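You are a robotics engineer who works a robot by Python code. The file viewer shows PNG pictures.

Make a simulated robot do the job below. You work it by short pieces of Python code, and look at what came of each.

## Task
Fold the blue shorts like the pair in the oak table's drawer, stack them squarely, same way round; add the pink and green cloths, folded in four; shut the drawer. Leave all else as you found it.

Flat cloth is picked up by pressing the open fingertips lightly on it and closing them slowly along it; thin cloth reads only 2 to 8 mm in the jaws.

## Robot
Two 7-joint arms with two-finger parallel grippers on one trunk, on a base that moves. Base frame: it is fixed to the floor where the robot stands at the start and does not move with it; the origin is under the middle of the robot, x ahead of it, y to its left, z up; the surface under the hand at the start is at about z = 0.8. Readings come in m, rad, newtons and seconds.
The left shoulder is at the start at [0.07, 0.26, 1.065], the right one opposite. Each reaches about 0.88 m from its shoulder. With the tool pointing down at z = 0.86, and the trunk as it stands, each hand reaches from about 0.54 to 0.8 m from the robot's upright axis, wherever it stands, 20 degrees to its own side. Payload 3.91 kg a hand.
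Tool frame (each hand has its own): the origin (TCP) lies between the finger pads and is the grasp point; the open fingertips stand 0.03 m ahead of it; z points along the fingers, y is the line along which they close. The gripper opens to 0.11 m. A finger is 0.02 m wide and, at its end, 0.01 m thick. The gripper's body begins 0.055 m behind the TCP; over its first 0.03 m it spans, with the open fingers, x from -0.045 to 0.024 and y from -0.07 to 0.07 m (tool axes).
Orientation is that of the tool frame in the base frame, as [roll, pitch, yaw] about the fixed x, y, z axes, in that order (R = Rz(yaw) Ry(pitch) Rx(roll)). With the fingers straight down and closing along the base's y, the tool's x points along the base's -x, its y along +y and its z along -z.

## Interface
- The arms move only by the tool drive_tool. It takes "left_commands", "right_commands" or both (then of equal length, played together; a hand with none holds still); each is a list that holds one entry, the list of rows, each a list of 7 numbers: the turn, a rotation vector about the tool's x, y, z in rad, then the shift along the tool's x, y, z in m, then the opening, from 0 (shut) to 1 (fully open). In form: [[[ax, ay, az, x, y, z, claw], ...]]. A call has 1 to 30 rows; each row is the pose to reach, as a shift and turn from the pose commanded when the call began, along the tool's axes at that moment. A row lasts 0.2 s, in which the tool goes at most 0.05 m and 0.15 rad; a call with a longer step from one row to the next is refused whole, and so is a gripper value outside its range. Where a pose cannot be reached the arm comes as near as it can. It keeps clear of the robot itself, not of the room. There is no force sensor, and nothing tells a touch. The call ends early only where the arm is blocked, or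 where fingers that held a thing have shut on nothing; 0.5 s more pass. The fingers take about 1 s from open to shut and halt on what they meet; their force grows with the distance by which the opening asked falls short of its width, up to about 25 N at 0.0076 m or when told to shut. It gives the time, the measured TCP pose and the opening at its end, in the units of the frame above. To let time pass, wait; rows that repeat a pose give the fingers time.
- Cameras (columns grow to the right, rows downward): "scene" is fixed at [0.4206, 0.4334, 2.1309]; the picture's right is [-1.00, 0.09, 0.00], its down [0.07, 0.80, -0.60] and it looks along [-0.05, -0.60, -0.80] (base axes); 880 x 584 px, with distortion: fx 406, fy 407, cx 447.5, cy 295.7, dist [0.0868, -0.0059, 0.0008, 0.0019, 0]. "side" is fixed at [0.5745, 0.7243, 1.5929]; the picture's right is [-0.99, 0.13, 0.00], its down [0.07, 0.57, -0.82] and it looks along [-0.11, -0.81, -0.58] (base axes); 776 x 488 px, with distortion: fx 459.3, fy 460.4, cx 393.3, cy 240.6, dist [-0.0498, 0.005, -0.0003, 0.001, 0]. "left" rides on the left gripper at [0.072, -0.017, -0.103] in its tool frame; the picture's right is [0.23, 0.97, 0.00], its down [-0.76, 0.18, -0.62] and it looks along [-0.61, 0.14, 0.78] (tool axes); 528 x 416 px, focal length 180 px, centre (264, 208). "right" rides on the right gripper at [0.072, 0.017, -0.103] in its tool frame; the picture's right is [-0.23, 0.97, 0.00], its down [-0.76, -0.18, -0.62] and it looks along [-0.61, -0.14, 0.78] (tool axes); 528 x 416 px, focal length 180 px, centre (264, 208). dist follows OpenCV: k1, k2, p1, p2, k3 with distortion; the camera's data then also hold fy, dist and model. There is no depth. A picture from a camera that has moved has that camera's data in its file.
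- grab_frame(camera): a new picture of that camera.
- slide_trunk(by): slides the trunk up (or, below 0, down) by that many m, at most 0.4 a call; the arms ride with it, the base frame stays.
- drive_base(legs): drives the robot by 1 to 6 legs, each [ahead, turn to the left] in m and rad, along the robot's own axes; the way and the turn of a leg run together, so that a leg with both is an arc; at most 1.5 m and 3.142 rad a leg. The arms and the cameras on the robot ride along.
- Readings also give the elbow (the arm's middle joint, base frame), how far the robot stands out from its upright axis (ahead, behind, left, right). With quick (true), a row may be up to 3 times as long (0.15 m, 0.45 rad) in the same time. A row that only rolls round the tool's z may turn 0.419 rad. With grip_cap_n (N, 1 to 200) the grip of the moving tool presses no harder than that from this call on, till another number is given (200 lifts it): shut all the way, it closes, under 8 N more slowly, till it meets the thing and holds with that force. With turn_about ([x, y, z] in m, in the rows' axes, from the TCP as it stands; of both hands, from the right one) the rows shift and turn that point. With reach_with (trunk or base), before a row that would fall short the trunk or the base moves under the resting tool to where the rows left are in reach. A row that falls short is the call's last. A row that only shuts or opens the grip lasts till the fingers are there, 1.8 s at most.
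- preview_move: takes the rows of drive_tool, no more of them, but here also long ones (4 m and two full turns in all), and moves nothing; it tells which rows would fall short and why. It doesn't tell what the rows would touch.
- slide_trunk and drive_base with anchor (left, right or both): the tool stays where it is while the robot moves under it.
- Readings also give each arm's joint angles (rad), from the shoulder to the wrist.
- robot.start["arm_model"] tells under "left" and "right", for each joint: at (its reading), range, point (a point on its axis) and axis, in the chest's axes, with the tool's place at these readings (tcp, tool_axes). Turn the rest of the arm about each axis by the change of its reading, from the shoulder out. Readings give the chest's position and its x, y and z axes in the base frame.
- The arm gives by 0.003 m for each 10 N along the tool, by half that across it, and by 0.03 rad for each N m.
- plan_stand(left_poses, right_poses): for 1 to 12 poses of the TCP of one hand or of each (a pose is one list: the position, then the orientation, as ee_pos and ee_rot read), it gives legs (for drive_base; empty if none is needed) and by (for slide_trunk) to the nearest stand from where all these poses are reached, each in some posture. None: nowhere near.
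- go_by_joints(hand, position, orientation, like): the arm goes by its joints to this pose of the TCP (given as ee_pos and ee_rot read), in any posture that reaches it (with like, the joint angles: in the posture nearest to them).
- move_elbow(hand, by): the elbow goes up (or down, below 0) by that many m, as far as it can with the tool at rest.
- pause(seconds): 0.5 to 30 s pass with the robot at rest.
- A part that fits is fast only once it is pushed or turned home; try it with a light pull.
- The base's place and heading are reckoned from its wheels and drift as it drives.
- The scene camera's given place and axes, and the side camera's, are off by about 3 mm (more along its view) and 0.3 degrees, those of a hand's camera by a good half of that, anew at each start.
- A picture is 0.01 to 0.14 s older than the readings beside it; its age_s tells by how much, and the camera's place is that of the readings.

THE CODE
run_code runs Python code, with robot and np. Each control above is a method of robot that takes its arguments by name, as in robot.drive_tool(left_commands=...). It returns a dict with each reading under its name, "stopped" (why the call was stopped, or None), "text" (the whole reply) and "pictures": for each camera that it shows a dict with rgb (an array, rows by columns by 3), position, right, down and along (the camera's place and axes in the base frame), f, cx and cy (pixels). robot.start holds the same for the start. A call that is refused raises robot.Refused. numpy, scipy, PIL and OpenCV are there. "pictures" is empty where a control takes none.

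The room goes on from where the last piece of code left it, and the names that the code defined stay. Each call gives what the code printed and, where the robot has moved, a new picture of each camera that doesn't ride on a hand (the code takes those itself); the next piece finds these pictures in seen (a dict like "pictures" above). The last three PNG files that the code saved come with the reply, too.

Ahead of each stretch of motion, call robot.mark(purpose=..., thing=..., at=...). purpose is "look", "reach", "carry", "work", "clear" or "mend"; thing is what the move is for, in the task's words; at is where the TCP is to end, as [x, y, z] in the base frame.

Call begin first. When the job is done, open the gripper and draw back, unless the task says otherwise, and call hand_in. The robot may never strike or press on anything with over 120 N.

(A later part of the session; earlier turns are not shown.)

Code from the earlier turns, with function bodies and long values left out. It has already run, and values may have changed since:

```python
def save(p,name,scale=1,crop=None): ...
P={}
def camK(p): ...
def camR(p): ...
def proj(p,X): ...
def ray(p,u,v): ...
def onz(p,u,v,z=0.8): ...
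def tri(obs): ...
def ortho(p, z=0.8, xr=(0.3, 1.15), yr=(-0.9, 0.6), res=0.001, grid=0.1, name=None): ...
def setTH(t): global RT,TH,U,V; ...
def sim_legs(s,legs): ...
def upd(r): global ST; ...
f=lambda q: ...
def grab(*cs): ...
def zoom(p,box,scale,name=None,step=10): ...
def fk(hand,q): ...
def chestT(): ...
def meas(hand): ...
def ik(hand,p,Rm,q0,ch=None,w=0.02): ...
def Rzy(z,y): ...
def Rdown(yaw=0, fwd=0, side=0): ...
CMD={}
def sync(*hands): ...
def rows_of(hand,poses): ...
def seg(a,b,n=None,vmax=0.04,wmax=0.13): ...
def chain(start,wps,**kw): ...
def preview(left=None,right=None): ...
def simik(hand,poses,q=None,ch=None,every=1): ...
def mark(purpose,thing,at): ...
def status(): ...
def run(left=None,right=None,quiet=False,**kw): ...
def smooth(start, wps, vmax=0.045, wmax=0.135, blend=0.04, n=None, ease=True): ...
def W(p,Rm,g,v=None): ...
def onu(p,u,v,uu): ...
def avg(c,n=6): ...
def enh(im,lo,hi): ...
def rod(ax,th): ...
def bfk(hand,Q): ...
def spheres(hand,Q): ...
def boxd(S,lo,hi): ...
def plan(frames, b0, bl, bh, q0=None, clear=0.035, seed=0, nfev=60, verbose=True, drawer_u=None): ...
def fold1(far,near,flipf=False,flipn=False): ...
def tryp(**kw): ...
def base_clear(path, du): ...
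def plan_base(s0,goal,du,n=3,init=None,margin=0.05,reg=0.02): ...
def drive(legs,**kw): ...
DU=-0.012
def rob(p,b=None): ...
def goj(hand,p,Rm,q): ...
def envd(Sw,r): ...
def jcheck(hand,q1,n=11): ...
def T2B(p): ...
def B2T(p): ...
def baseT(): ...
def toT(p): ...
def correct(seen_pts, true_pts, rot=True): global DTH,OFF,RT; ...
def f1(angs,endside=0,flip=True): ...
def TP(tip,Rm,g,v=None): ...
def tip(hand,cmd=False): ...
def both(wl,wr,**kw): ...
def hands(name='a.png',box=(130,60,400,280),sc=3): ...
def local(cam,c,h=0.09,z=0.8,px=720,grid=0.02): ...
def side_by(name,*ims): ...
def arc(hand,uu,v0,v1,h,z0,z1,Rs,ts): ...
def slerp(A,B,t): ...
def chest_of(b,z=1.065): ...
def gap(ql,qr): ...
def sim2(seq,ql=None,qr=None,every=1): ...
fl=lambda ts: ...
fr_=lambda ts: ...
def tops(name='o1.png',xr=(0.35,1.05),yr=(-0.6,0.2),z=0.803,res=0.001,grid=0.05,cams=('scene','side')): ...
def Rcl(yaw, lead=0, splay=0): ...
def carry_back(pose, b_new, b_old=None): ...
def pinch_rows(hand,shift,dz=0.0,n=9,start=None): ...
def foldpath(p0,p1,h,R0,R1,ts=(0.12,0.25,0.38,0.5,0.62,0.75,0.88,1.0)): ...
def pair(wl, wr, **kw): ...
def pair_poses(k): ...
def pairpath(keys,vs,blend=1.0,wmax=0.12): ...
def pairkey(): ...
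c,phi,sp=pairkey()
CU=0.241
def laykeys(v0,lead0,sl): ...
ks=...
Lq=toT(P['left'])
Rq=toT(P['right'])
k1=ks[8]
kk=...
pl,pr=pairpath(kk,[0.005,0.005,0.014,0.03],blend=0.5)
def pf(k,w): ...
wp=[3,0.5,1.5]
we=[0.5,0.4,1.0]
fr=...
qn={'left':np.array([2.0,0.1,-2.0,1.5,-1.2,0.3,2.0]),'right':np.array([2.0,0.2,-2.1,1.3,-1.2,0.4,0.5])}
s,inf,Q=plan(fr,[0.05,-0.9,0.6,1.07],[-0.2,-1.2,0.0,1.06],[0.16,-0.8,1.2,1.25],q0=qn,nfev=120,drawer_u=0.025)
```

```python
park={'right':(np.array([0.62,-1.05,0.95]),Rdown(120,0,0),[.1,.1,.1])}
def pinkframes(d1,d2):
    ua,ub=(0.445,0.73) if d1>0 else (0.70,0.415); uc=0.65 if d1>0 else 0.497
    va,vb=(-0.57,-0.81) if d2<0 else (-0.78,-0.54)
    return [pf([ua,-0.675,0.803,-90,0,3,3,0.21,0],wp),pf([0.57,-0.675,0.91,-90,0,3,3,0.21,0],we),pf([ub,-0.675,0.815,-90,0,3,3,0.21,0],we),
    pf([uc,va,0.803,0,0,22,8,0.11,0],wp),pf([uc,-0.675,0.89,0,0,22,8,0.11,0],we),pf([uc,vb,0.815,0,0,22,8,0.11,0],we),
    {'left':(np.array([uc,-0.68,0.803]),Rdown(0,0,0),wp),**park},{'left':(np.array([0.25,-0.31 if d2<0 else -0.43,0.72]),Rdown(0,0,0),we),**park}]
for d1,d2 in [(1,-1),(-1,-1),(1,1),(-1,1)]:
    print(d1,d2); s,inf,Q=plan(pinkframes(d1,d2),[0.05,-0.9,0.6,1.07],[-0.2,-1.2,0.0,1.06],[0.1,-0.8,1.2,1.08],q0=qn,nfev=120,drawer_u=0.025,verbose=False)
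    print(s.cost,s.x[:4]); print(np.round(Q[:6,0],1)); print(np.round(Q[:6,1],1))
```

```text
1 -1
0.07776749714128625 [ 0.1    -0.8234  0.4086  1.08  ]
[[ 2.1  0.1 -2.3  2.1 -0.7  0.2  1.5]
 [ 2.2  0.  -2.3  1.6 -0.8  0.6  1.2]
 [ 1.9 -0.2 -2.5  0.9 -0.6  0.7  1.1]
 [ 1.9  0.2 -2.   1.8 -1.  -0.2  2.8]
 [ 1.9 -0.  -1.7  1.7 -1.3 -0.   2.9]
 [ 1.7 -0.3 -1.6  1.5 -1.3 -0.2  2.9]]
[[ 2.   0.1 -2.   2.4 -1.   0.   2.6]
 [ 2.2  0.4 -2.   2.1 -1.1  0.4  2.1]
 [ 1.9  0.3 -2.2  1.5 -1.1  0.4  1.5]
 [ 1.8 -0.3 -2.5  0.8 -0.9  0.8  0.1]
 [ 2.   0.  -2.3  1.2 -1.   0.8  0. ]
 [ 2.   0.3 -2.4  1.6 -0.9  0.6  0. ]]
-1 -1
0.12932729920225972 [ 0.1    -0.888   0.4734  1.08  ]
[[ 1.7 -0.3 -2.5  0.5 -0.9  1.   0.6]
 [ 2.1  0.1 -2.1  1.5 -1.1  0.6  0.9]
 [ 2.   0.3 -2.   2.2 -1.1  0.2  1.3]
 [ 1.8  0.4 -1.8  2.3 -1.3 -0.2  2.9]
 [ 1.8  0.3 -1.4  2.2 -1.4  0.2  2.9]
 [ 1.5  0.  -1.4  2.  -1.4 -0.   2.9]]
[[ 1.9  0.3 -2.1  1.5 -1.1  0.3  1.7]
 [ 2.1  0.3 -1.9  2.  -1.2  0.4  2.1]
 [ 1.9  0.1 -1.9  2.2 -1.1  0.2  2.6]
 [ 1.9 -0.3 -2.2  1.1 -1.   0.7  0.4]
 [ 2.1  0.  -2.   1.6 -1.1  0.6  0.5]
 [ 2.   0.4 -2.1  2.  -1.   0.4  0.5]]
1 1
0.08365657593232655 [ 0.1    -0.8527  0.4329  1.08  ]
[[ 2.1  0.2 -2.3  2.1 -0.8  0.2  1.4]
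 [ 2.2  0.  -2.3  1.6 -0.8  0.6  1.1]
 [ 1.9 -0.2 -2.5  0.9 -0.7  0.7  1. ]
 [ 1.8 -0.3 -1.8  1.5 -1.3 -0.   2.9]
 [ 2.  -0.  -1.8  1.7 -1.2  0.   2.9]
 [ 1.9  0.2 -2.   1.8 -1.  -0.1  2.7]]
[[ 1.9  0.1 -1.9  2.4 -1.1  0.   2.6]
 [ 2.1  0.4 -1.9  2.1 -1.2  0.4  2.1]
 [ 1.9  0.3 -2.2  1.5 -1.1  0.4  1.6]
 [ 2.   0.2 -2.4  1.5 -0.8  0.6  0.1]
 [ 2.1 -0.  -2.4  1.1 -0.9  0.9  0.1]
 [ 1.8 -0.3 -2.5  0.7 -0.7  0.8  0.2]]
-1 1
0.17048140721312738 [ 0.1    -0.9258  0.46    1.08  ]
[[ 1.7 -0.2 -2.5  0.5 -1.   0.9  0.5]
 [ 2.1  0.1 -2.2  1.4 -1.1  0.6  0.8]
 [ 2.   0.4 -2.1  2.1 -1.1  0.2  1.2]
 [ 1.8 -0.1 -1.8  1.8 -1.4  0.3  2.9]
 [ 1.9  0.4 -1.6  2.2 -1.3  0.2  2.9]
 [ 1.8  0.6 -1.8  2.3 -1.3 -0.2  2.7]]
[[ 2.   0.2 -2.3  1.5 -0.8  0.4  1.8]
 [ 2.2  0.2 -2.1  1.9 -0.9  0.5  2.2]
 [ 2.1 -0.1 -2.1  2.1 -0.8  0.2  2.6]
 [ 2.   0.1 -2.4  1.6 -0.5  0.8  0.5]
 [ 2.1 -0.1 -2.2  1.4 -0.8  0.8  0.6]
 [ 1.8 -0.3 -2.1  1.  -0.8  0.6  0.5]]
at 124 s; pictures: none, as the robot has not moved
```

```python
BN=np.array([0.075,-0.84,0.40]); GP=0.04/0.11
def cb(ps,bn): return [carry_back(p,bn) for p in ps]
hov=pair_poses([0.44,-0.675,0.885,-90,2,3,3,0.21,GP]); tl,tr=cb(hov,BN); print(tl[0],tr[0])
wl=[W([0.12,-0.17,0.92],slerp(CMD['left'][1],tl[1],0.25),GP),tl]; wr=[W([0.27,-0.26,0.93],slerp(CMD['right'][1],tr[1],0.3),GP),tr]
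pl,pr=both(wl,wr)
sim2([(a,c_,None) for a,c_ in zip(pl,pr)],every=4)
ks=[[0.44,-0.675,0.802,-90,0,3,3,0.21,0],[0.5,-0.675,0.88,-90,0,3,3,0.21,0],[0.57,-0.675,0.91,-90,0,3,3,0.21,0],[0.69,-0.675,0.815,-90,0,3,3,0.21,0],[0.745,-0.675,0.815,-90,12,3,3,0.21,0],[0.72,-0.66,0.9,-70,0,8,5,0.2,0],[0.66,-0.6,0.9,-30,0,18,8,0.14,0],
    [0.65,-0.565,0.803,0,0,22,8,0.11,0],[0.65,-0.675,0.89,0,0,22,8,0.11,0],[0.65,-0.775,0.815,0,-5,22,8,0.11,0],[0.65,-0.82,0.815,0,-15,22,8,0.11,0]]
ex=[cb(pair_poses(k),BN) for k in ks]
tryp(left=pl[1::2]+[e[0] for e in ex],right=pr[1::2]+[e[1] for e in ex])
lg,p=plan_base(baseT(),BN,DU,init=[[0.05,-1.6],[0.4,0.5],[0.1,1.0]],margin=0.06)
```

```text
[ 0.0447 -0.175   0.9149] [ 0.0749 -0.386   0.9149]
0 L [ 1.89  0.11 -1.91  1.83 -1.23  0.04  2.7 ] 0.000 R [ 1.83 -0.06 -2.09  1.08 -1.14  0.24  0.19] 0.000 gap 0.051
4 L [ 2.06  0.24 -1.86  1.91 -1.22  0.25  2.16] 0.000 R [ 1.99  0.13 -1.82  1.53 -1.41  0.25  0.88] 0.000 gap 0.063
8 L [ 2.08  0.31 -1.86  2.02 -1.18  0.3   1.72] 0.000 R [ 1.97  0.23 -1.66  2.02 -1.43  0.26  1.8 ] 0.000 gap 0.083
12 L [ 2.1   0.34 -1.87  2.09 -1.16  0.34  1.37] 0.000 R [ 1.96  0.24 -1.54  2.36 -1.38  0.29  2.56] 0.000 gap 0.121
17 right hand would fall short: row 13, 14, 15 (row 13: joint 3 at its end (1 is at the shoulder); short by 0.013 m and 0.07 rad; another posture of the arm reaches the last pose; with reach_with the robot looks for a place from which the rows are in reach)
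legs [[-0.263, -0.962], [0.537, -0.348], [0.174, 1.168]] end [ 0.075 -0.84   0.4  ] clear col 0.060 legs 0.130 max heading 0.52
at 124 s; pictures: scene, side
```

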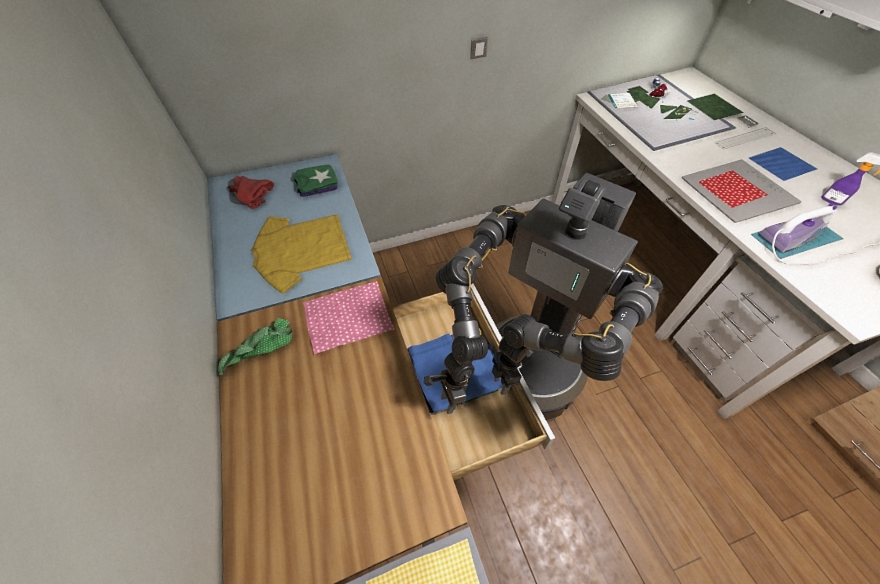

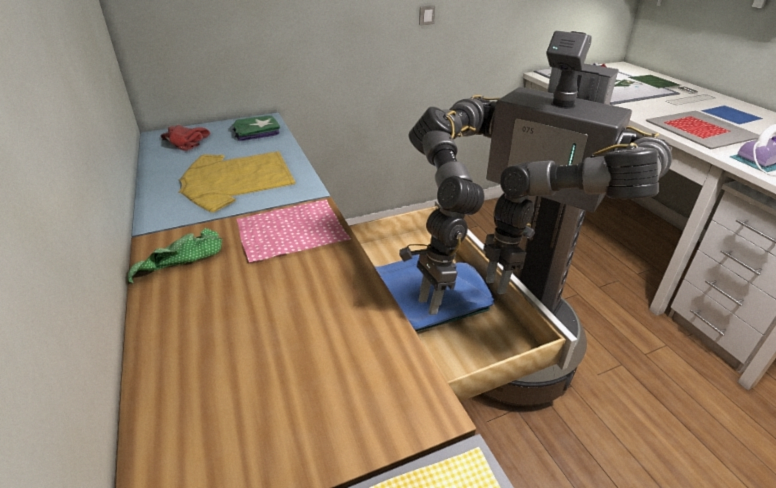

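```python
BN=np.array([0.09,-0.828,0.40])
hov=pair_poses([0.44,-0.675,0.885,-90,2,3,3,0.21,GP]); tl,tr=cb(hov,BN)
wl=[W([0.12,-0.17,0.92],slerp(CMD['left'][1],tl[1],0.25),GP),tl]; wr=[W([0.27,-0.26,0.93],slerp(CMD['right'][1],tr[1],0.3),GP),tr]
pl,pr=both(wl,wr)
for k in ks[6:]: k[5]=26;k[6]=-1
ex=[cb(pair_poses(k),BN) for k in ks]
if tryp(left=pl[1::2]+[e[0] for e in ex],right=pr[1::2]+[e[1] for e in ex]) and tryp(left=pl,right=pr):
    mark('reach','the pink cloth',[0.44,-0.78,0.83])
    if run(left=pl,right=pr):
        grab(); STK={k:P[k] for k in P}
        lg,p=plan_base(baseT(),BN,DU,init=[[-0.1,-1.3],[0.45,-0.2],[0.17,1.3]],margin=0.048)
        drive(lg); sync()
        tops('o2.png',cams=('left','right'),xr=(0.35,0.8),yr=(-0.9,-0.45),z=0.802,res=0.0006)
        tops('o1.png',xr=(0.0,0.5),yr=(-0.65,-0.1),z=0.70,res=0.0008)
```

```text
17 right hand would fall short: row 14 (row 14: joint 2, 3 at its end (1 is at the shoulder); short by 0.011 m and 0.052 rad; another posture of the arm reaches the last pose; with reach_with the robot looks for a place from which the rows are in reach)
at 124 s; pictures: scene, side
```

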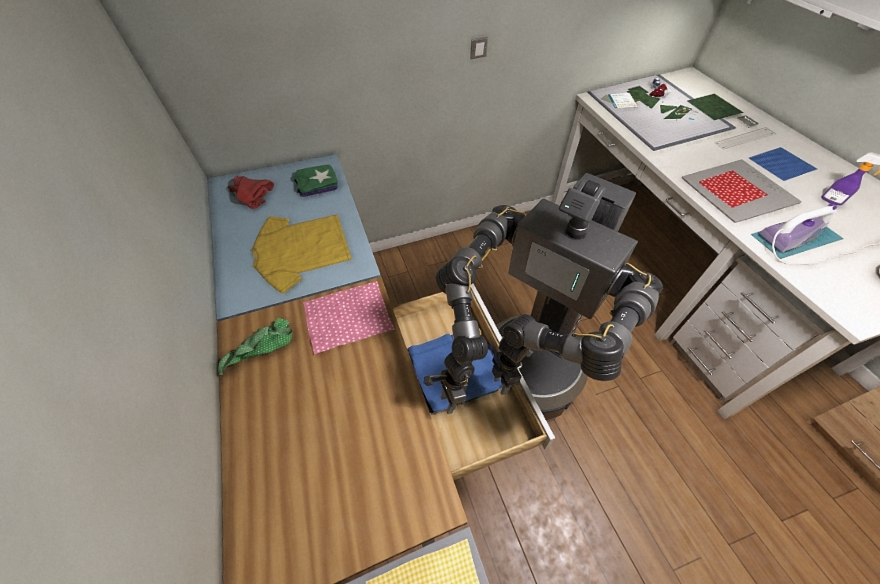

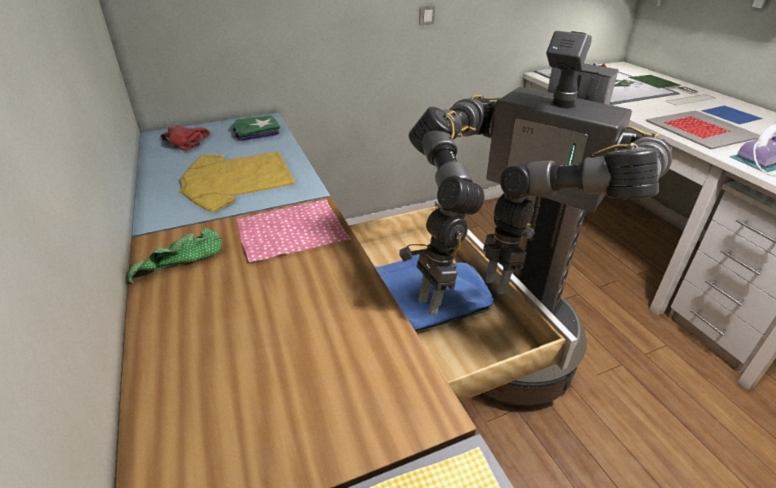

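```python
for BN in [np.array([0.10,-0.835,0.48]),np.array([0.11,-0.84,0.5]),np.array([0.11,-0.84,0.56])]:
    tl,tr=cb(hov,BN)
    wl=[W([0.12,-0.17,0.92],slerp(CMD['left'][1],tl[1],0.25),GP),tl]; wr=[W([0.27,-0.26,0.93],slerp(CMD['right'][1],tr[1],0.3),GP),tr]
    pl,pr=both(wl,wr); ex=[cb(pair_poses(k),BN) for k in ks]
    good=tryp(left=pl[1::2]+[e[0] for e in ex],right=pr[1::2]+[e[1] for e in ex]) and tryp(left=pl,right=pr)
    if good: break
if good:
    mark('reach','the pink cloth',[0.44,-0.78,0.83])
    if run(left=pl,right=pr):
        grab(); STK={k:P[k] for k in P}
        lg,p=plan_base(baseT(),BN,DU,init=[[-0.1,-1.3],[0.45,-0.2],[0.17,1.3]],margin=0.055)
        drive(lg); sync()
        tops('o2.png',cams=('left','right'),xr=(0.35,0.8),yr=(-0.9,-0.45),z=0.802,res=0.0006)
        tops('o1.png',xr=(0.0,0.5),yr=(-0.65,-0.1),z=0.70,res=0.0008)
```

```text
17 every row is in reach
13 every row is in reach
left p=[ 0.0443 -0.208   0.9151] dp=[-0.0003  0.0003  0.0002] drot=[ 0.001  0.    -0.003] open=0.0405 q=[ 2.09  0.27 -1.84  2.11 -1.15  0.34  1.38]
right p=[ 0.0577 -0.4211  0.915 ] dp=[-0.0001 -0.0001  0.0001] drot=[-0.003  0.    -0.001] open=0.0414 q=[ 2.15  0.25 -1.73  2.51 -1.12  0.27  2.77]
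t=127.5 base=[-0.277 -0.495  0.542] chest z=1.065 stopped=None
legs [[-0.263, -0.967], [0.543, -0.327], [0.193, 1.232]] end [ 0.1   -0.835  0.48 ] clear col 0.055 legs 0.105 max heading 0.52
left p=[ 0.443  -0.5662  0.9147] dp=[-0.0024  0.004  -0.0002] drot=[0.003 0.    0.003] open=0.0405 q=[ 2.09  0.27 -1.83  2.11 -1.15  0.34  1.38]
right p=[ 0.4408 -0.7797  0.9155] dp=[-0.0024  0.0036  0.0006] drot=[-0.001  0.     0.005] open=0.0414 q=[ 2.17  0.24 -1.74  2.51 -1.1   0.27  2.76]
t=136.3 base=[ 0.104 -0.833  0.47 ] chest z=1.065 stopped=None
at 136 s; pictures: scene, side, o2.png, o1.png
```

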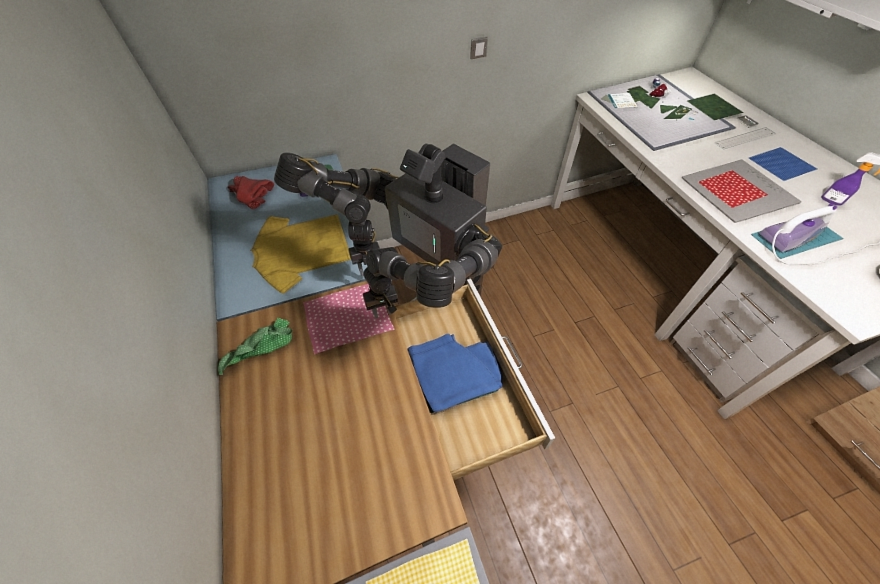

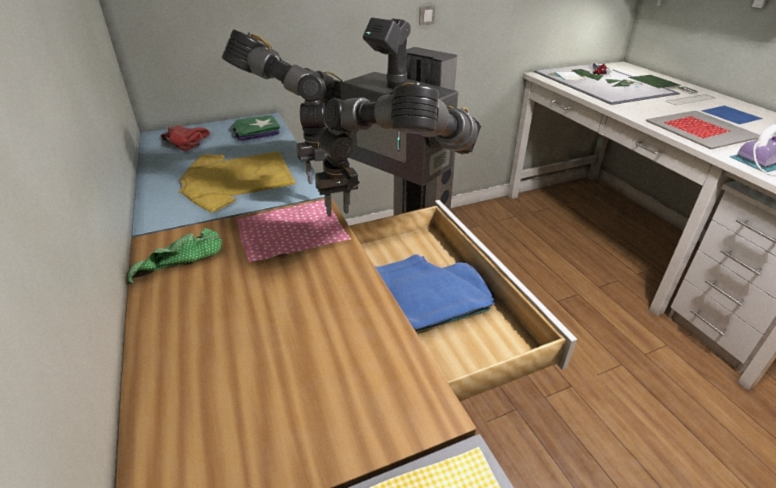

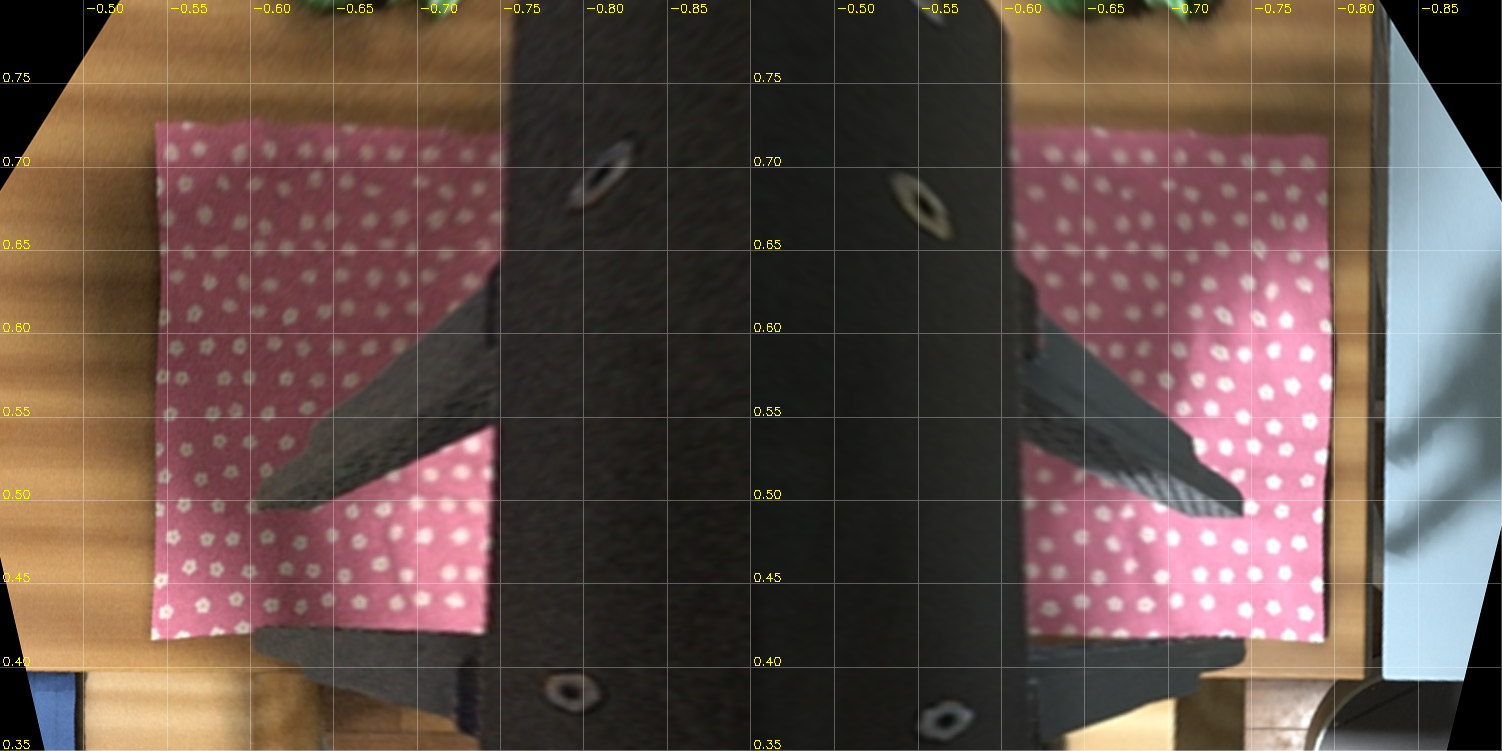

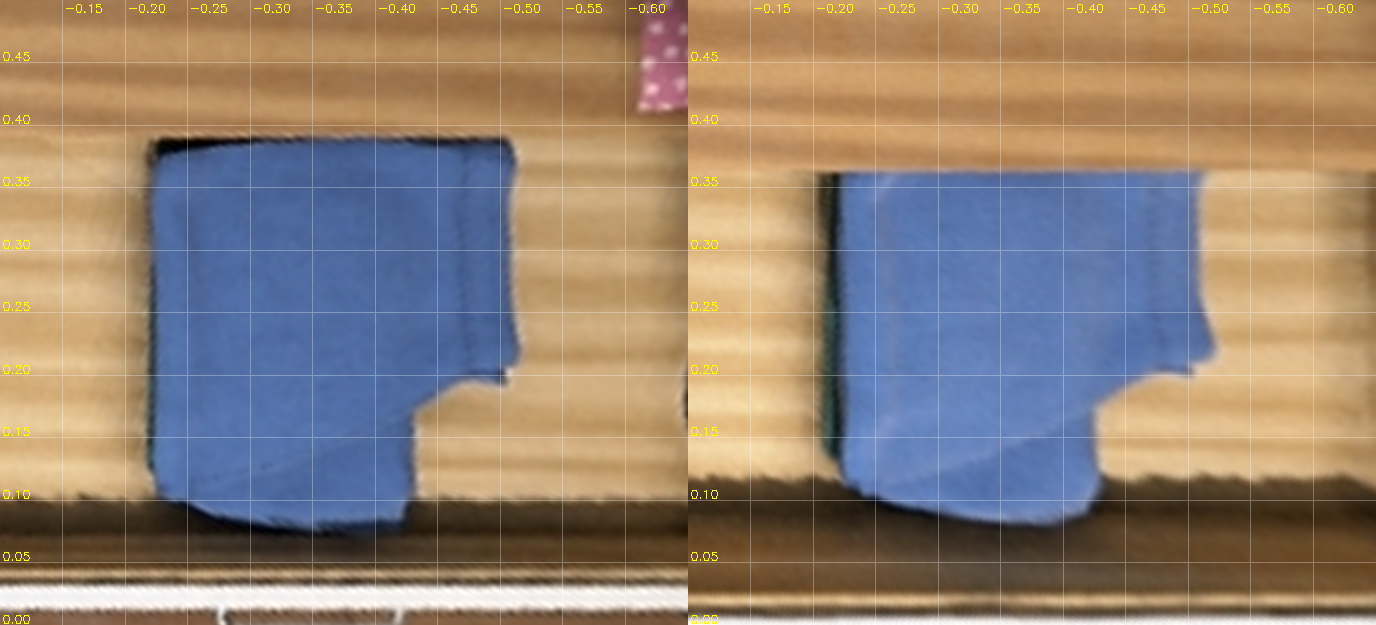

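```python
correct([[0.417,-0.541],[0.415,-0.794],[0.726,-0.543],[0.719,-0.795]],[[0.421,-0.547],[0.421,-0.802],[0.725,-0.547],[0.724,-0.80]]); sync()
GP=0.037/0.11
def curkey(lead,sl,sr,g):
    c,phi,sp=pairkey(); return [*c,phi,lead,sl,sr,sp,g]
def dz(h): return meas(h)[0][2]-CMD[h][0][2]
kg=[0.4375,-0.6745,0.8005,-90,0,3,3,0.215,GP]
pl,pr=pairpath([curkey(2,3,3,CMD['left'][2]),kg[:2]+[0.825]+kg[3:],kg],[0.025,0.009],blend=0.6)
if tryp(left=pl,right=pr):
    run(left=pl,right=pr); print(tip('left'),tip('right'))
    grab('left','right'); hands('a.png',box=(170,90,370,250),sc=4)
    dl,dr=dz('left'),dz('right')
    if 0.0003<dl<0.005 and 0.0003<dr<0.005:
        mark('work','the pink cloth',[0.452,-0.78,0.832])
        run(left=pinch_rows('left',[0.016,0,0],dl-0.002,n=8),right=pinch_rows('right',[0.016,0,0],dr-0.002,n=8))
        grab('left','right'); hands('b.png',box=(170,90,370,250),sc=4); tops(xr=(0.35,0.8),yr=(-0.9,-0.45),res=0.0006)
```

```text
turn 0.0113 shift at points [ 0.0035 -0.0058] resid [[-0.0019, -0.0015], [-0.0011, 0.0005], [0.0031, 0.0], [-0.0001, 0.001]]
7 every row is in reach
left p=[ 0.4378 -0.565   0.8316] dp=[0.0003 0.0005 0.0011] drot=[-0.004 -0.002 -0.002] open=0.0374 q=[ 1.92  0.26 -1.93  2.11 -1.12  0.17  1.34]
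right p=[ 0.4372 -0.7833  0.8314] dp=[-0.0003  0.0003  0.0009] drot=[-0.001 -0.006 -0.001] open=0.0384 q=[ 2.    0.14 -1.94  2.5  -1.04 -0.02  2.77]
t=138.2 base=[ 0.109 -0.844  0.481] chest z=1.065 stopped=None
[ 0.4379 -0.5667  0.8016] [ 0.4374 -0.7818  0.8014]
left p=[ 0.4524 -0.5654  0.8316] dp=[-0.0011  0.0001  0.002 ] drot=[ 0.001 -0.004 -0.002] open=0.0032 q=[ 1.92  0.24 -1.93  2.05 -1.12  0.18  1.31]
right p=[ 0.452  -0.7826  0.8315] dp=[-0.0015  0.0009  0.0021] drot=[-0.003 -0.002  0.003] open=0.0023 q=[ 1.99  0.18 -1.95  2.46 -1.04  0.    2.69]
t=140.2 base=[ 0.109 -0.844  0.481] chest z=1.065 stopped=None
at 140 s; pictures: scene, side, a.png, b.png, o1.png
```

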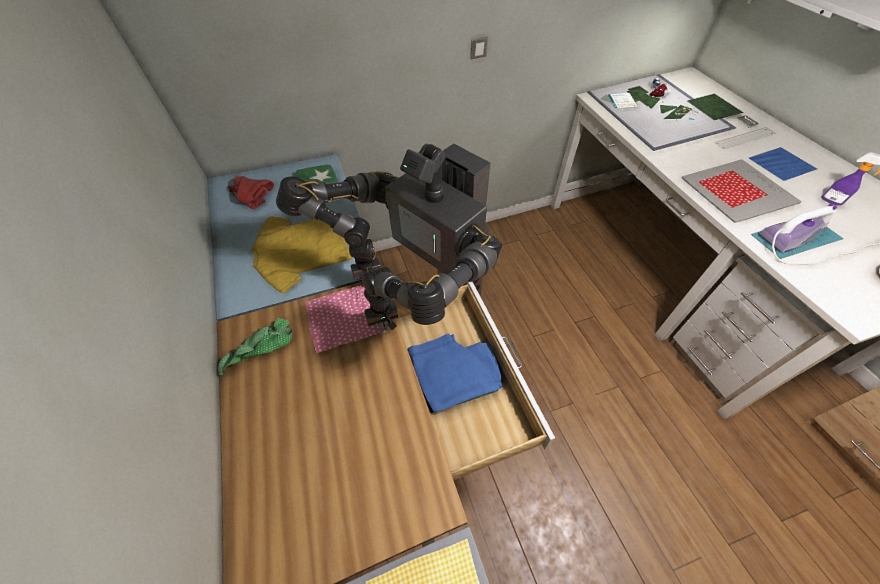

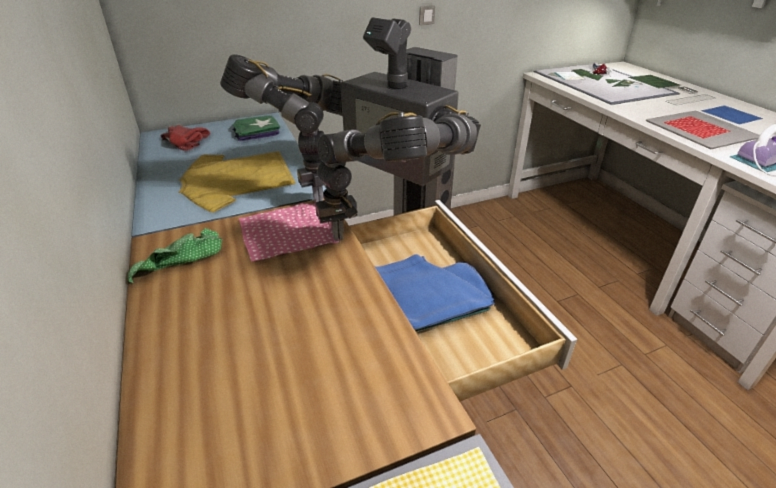

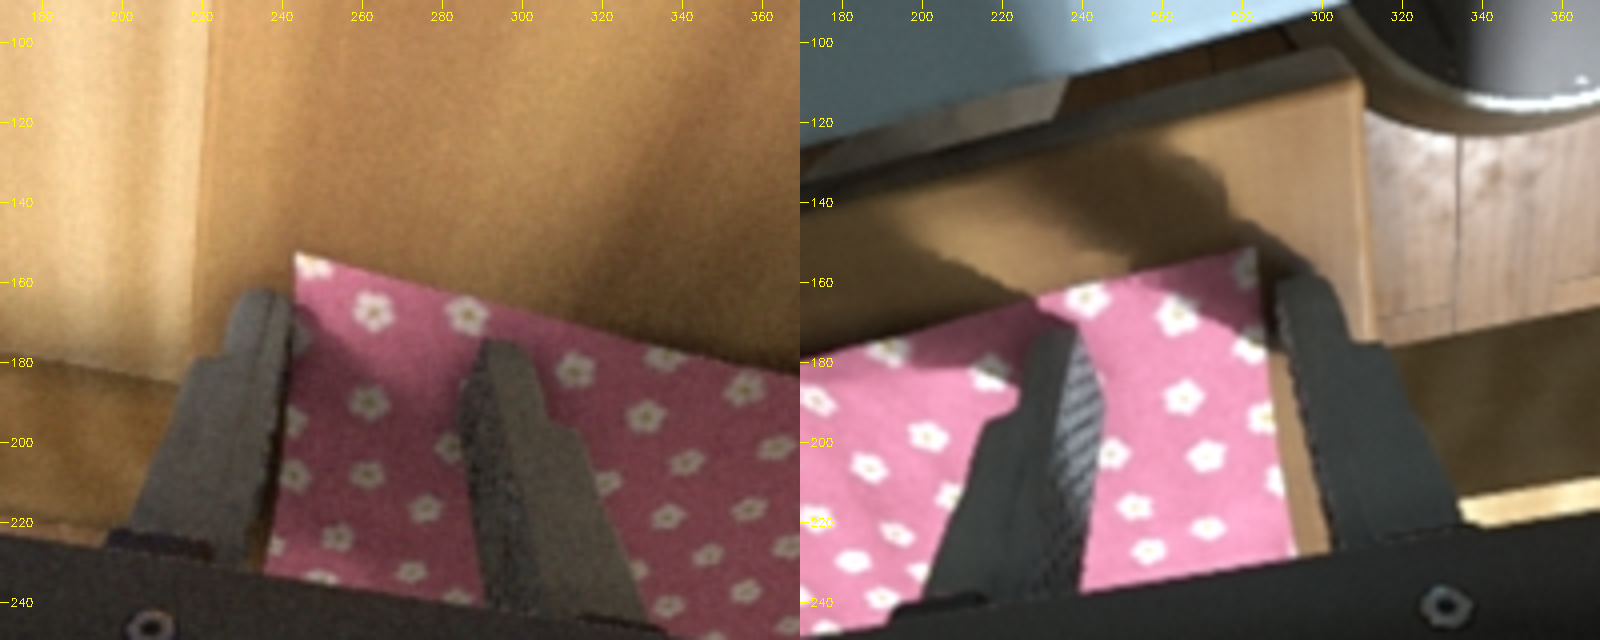

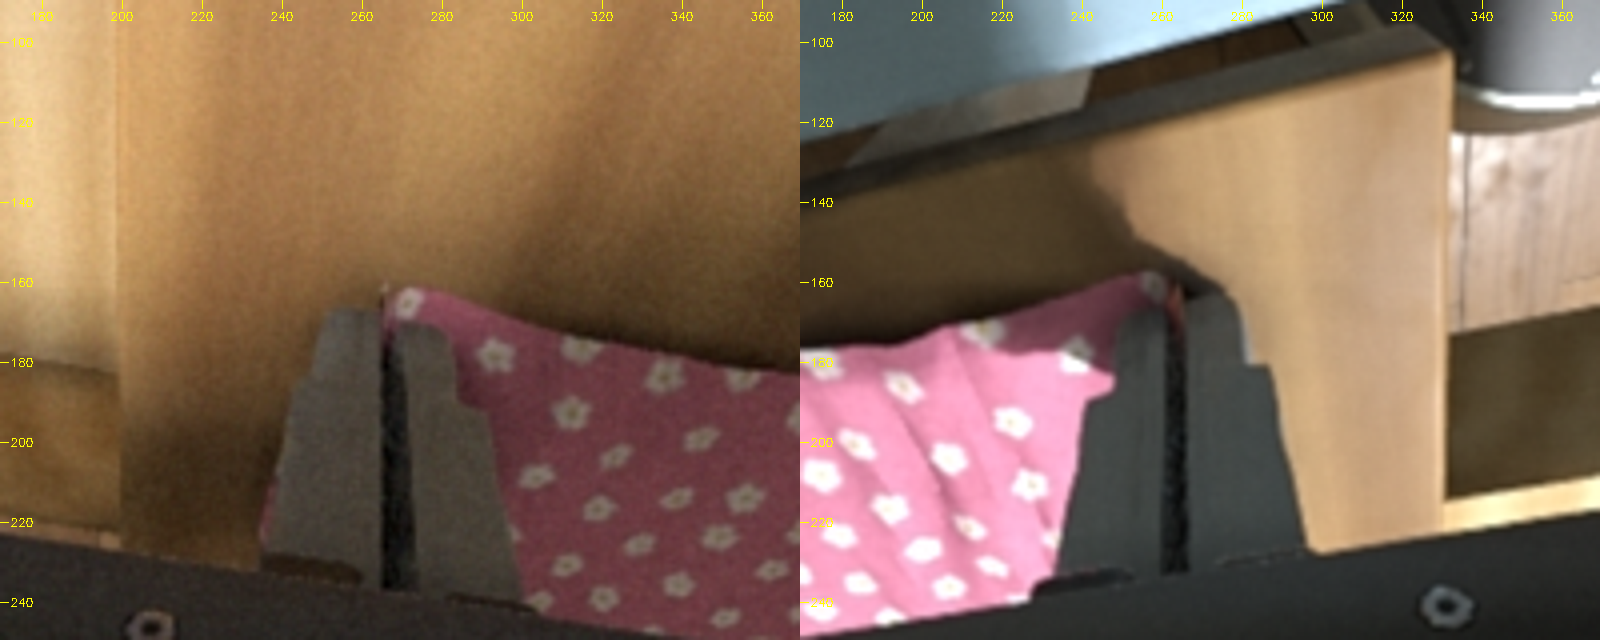

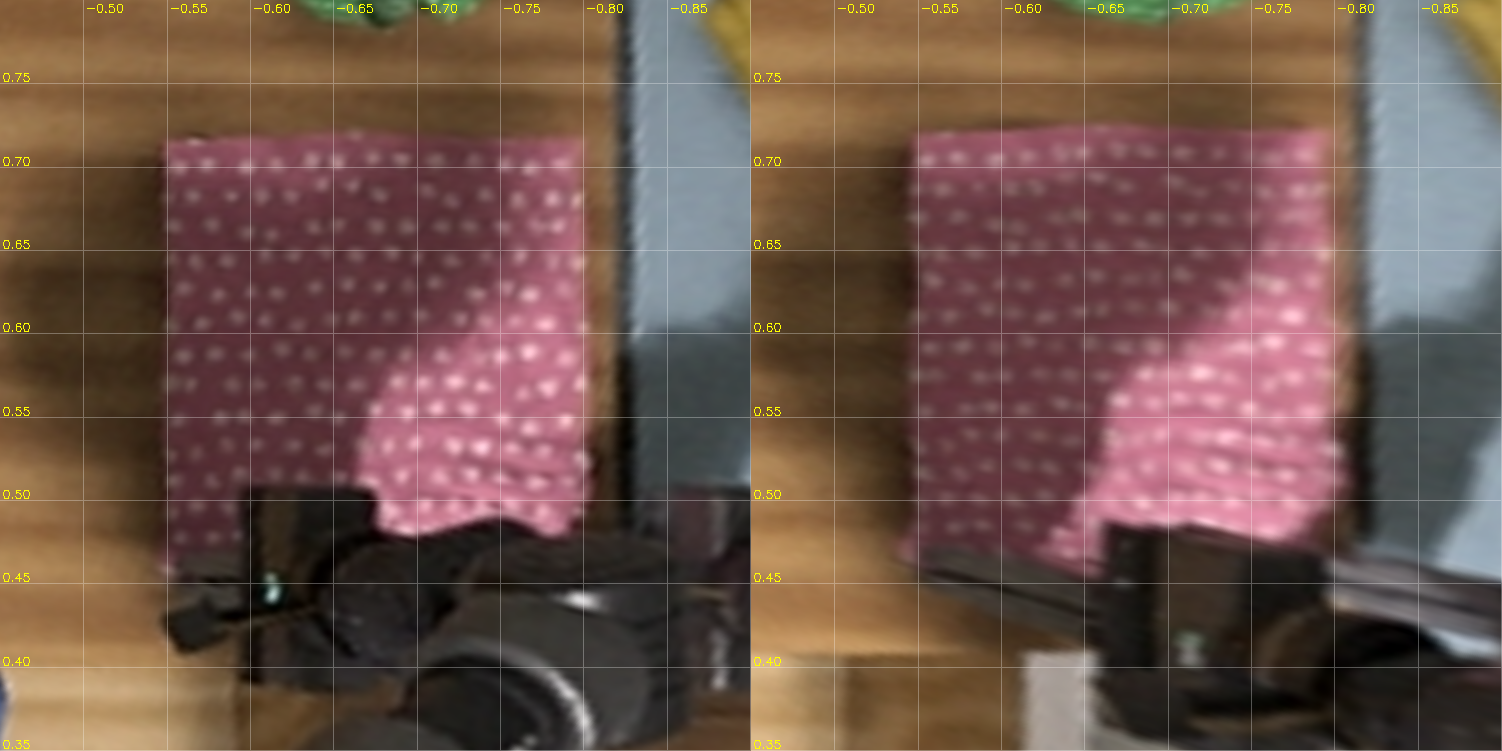

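```python
def foldkeys(k0,k1,h,ts=(0.12,0.25,0.38,0.5,0.62,0.75,0.88,1.0)):
    k0=np.array(k0,float);k1=np.array(k1,float); out=[k0]
    for t in ts:
        s=0.6*(1-np.cos(np.pi*t))/2+0.4*t; k=k0+(k1-k0)*t; k[:2]=(k0+(k1-k0)*s)[:2]; k[2]+=h*np.sin(np.pi*t); out.append(k)
    return out
k0=[0.4535,-0.6745,0.801,-90,0,3,3,0.215,0]; k1=[0.692,-0.6735,0.812,-90,-2,3,3,0.215,0]
pl,pr=pairpath(foldkeys(k0,k1,0.095),0.022,blend=0.7)
if tryp(left=pl,right=pr):
    mark('work','the pink cloth',pr[-1][0]); run(left=pl,right=pr)
    grab('left','right'); hands('b.png',box=(130,60,400,280),sc=3); tops(xr=(0.45,0.8),yr=(-0.9,-0.45),res=0.0006)
```

```text
17 every row is in reach
left p=[ 0.692  -0.5646  0.8419] dp=[-0.001  -0.0002 -0.    ] drot=[-0.002 -0.008  0.   ] open=0.0017 q=[ 1.79 -0.41 -2.55  0.56 -1.    1.04  0.69]
right p=[ 0.6928 -0.7828  0.8414] dp=[-0.0002 -0.0003 -0.0005] drot=[-0.003 -0.005  0.001] open=0.0021 q=[ 1.99  0.45 -2.16  1.74 -1.06  0.33  1.74]
t=144.3 base=[ 0.109 -0.844  0.481] chest z=1.065 stopped=None
at 144 s; pictures: scene, side, b.png, o1.png
```

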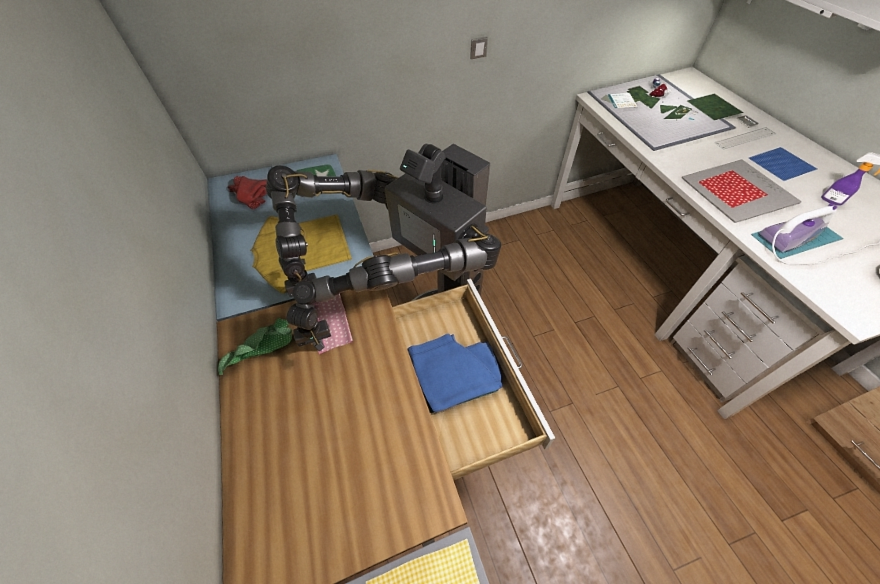

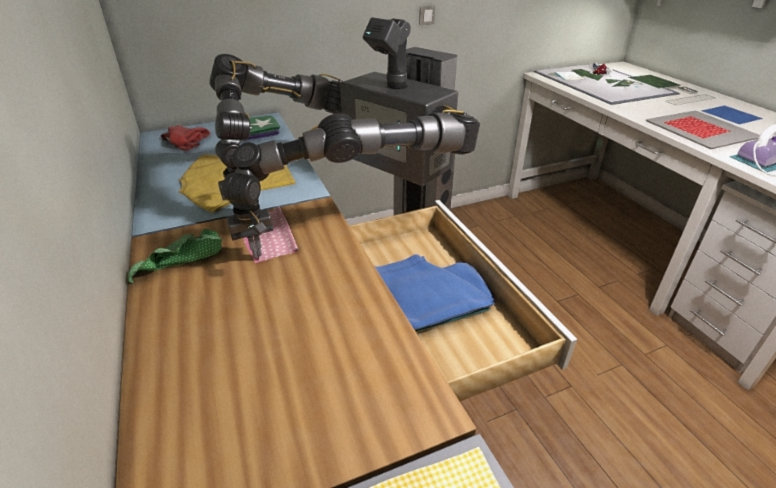

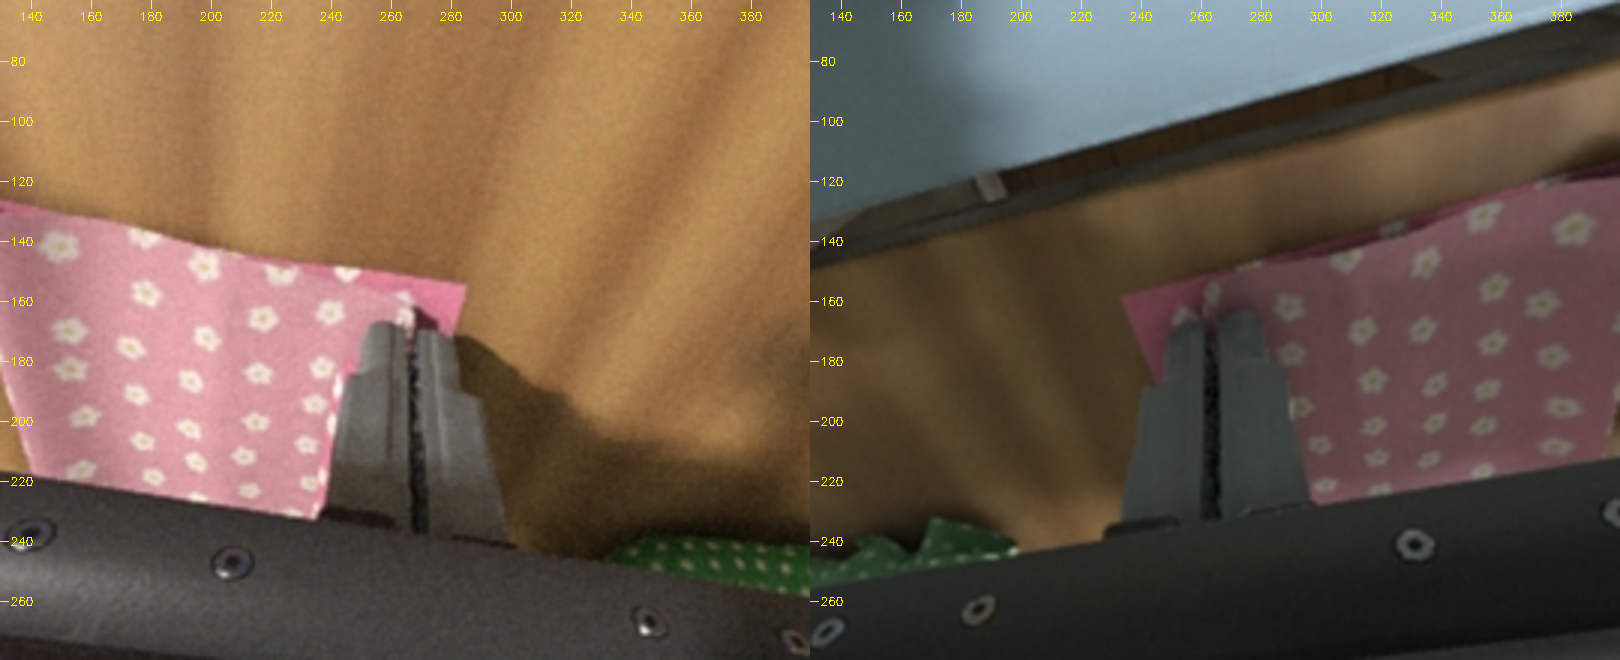

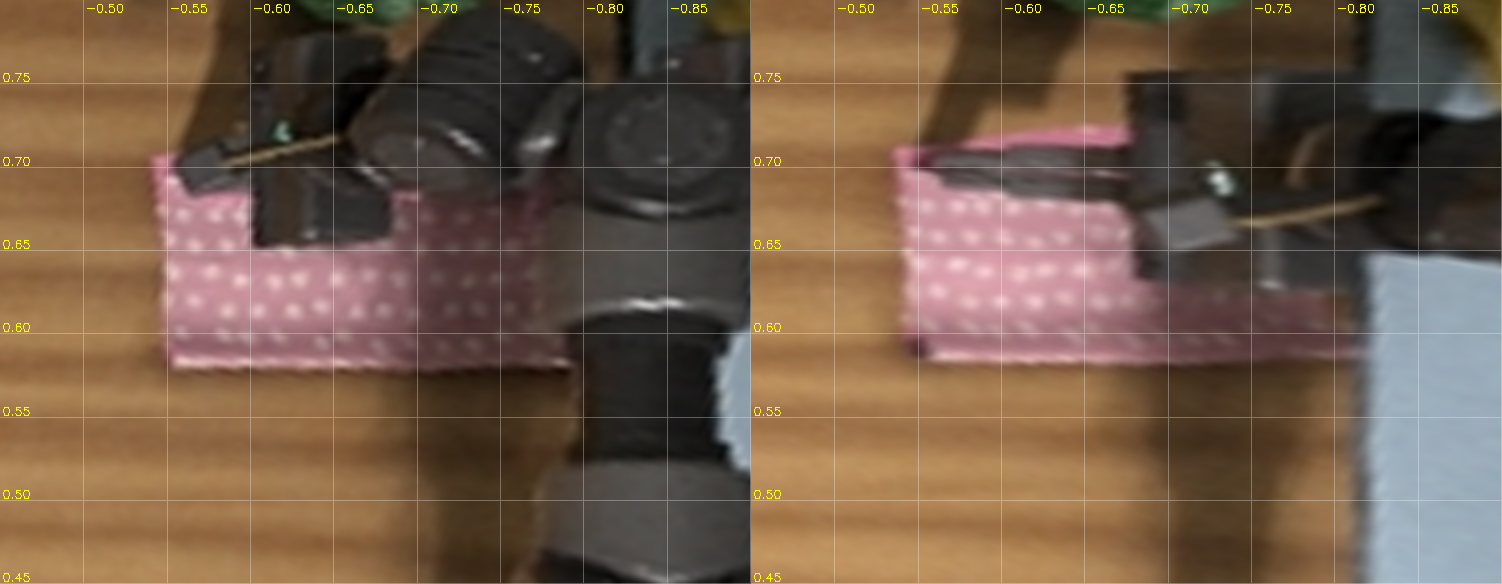

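```python
kk=[k1,[0.684,-0.672,0.812,-90,-1,3,3,0.215,0],[0.694,-0.672,0.813,-90,3,3,3,0.215,0.24],[0.725,-0.672,0.815,-90,12,3,3,0.215,0.3],[0.72,-0.665,0.885,-86,14,5,3,0.215,GP]]
pl,pr=pairpath(kk,[0.006,0.006,0.014,0.03],blend=0.5)
if tryp(left=pl,right=pr):
    mark('clear','the pink cloth',pr[-1][0]); run(left=pl,right=pr)
    tops('o2.png',cams=('left','right'),xr=(0.5,0.8),yr=(-0.9,-0.45),z=0.804,res=0.0006); hands('b.png',box=(130,60,400,280),sc=3); tops(xr=(0.45,0.8),yr=(-0.9,-0.45),res=0.0006)
```

```text
9 every row is in reach
left p=[ 0.7052 -0.5552  0.9146] dp=[0.0001 0.0005 0.0006] drot=[-0.002  0.002 -0.001] open=0.0378 q=[ 1.95 -0.14 -2.08  0.96 -1.04  0.52  0.83]
right p=[ 0.7206 -0.7744  0.9139] dp=[ 0.0002 -0.0002 -0.0002] drot=[-0.003 -0.     0.001] open=0.0378 q=[ 2.14  0.42 -2.15  1.8  -1.13  0.18  1.74]
t=146.7 base=[ 0.109 -0.844  0.481] chest z=1.065 stopped=None
at 147 s; pictures: scene, side, o2.png, b.png, o1.png
```

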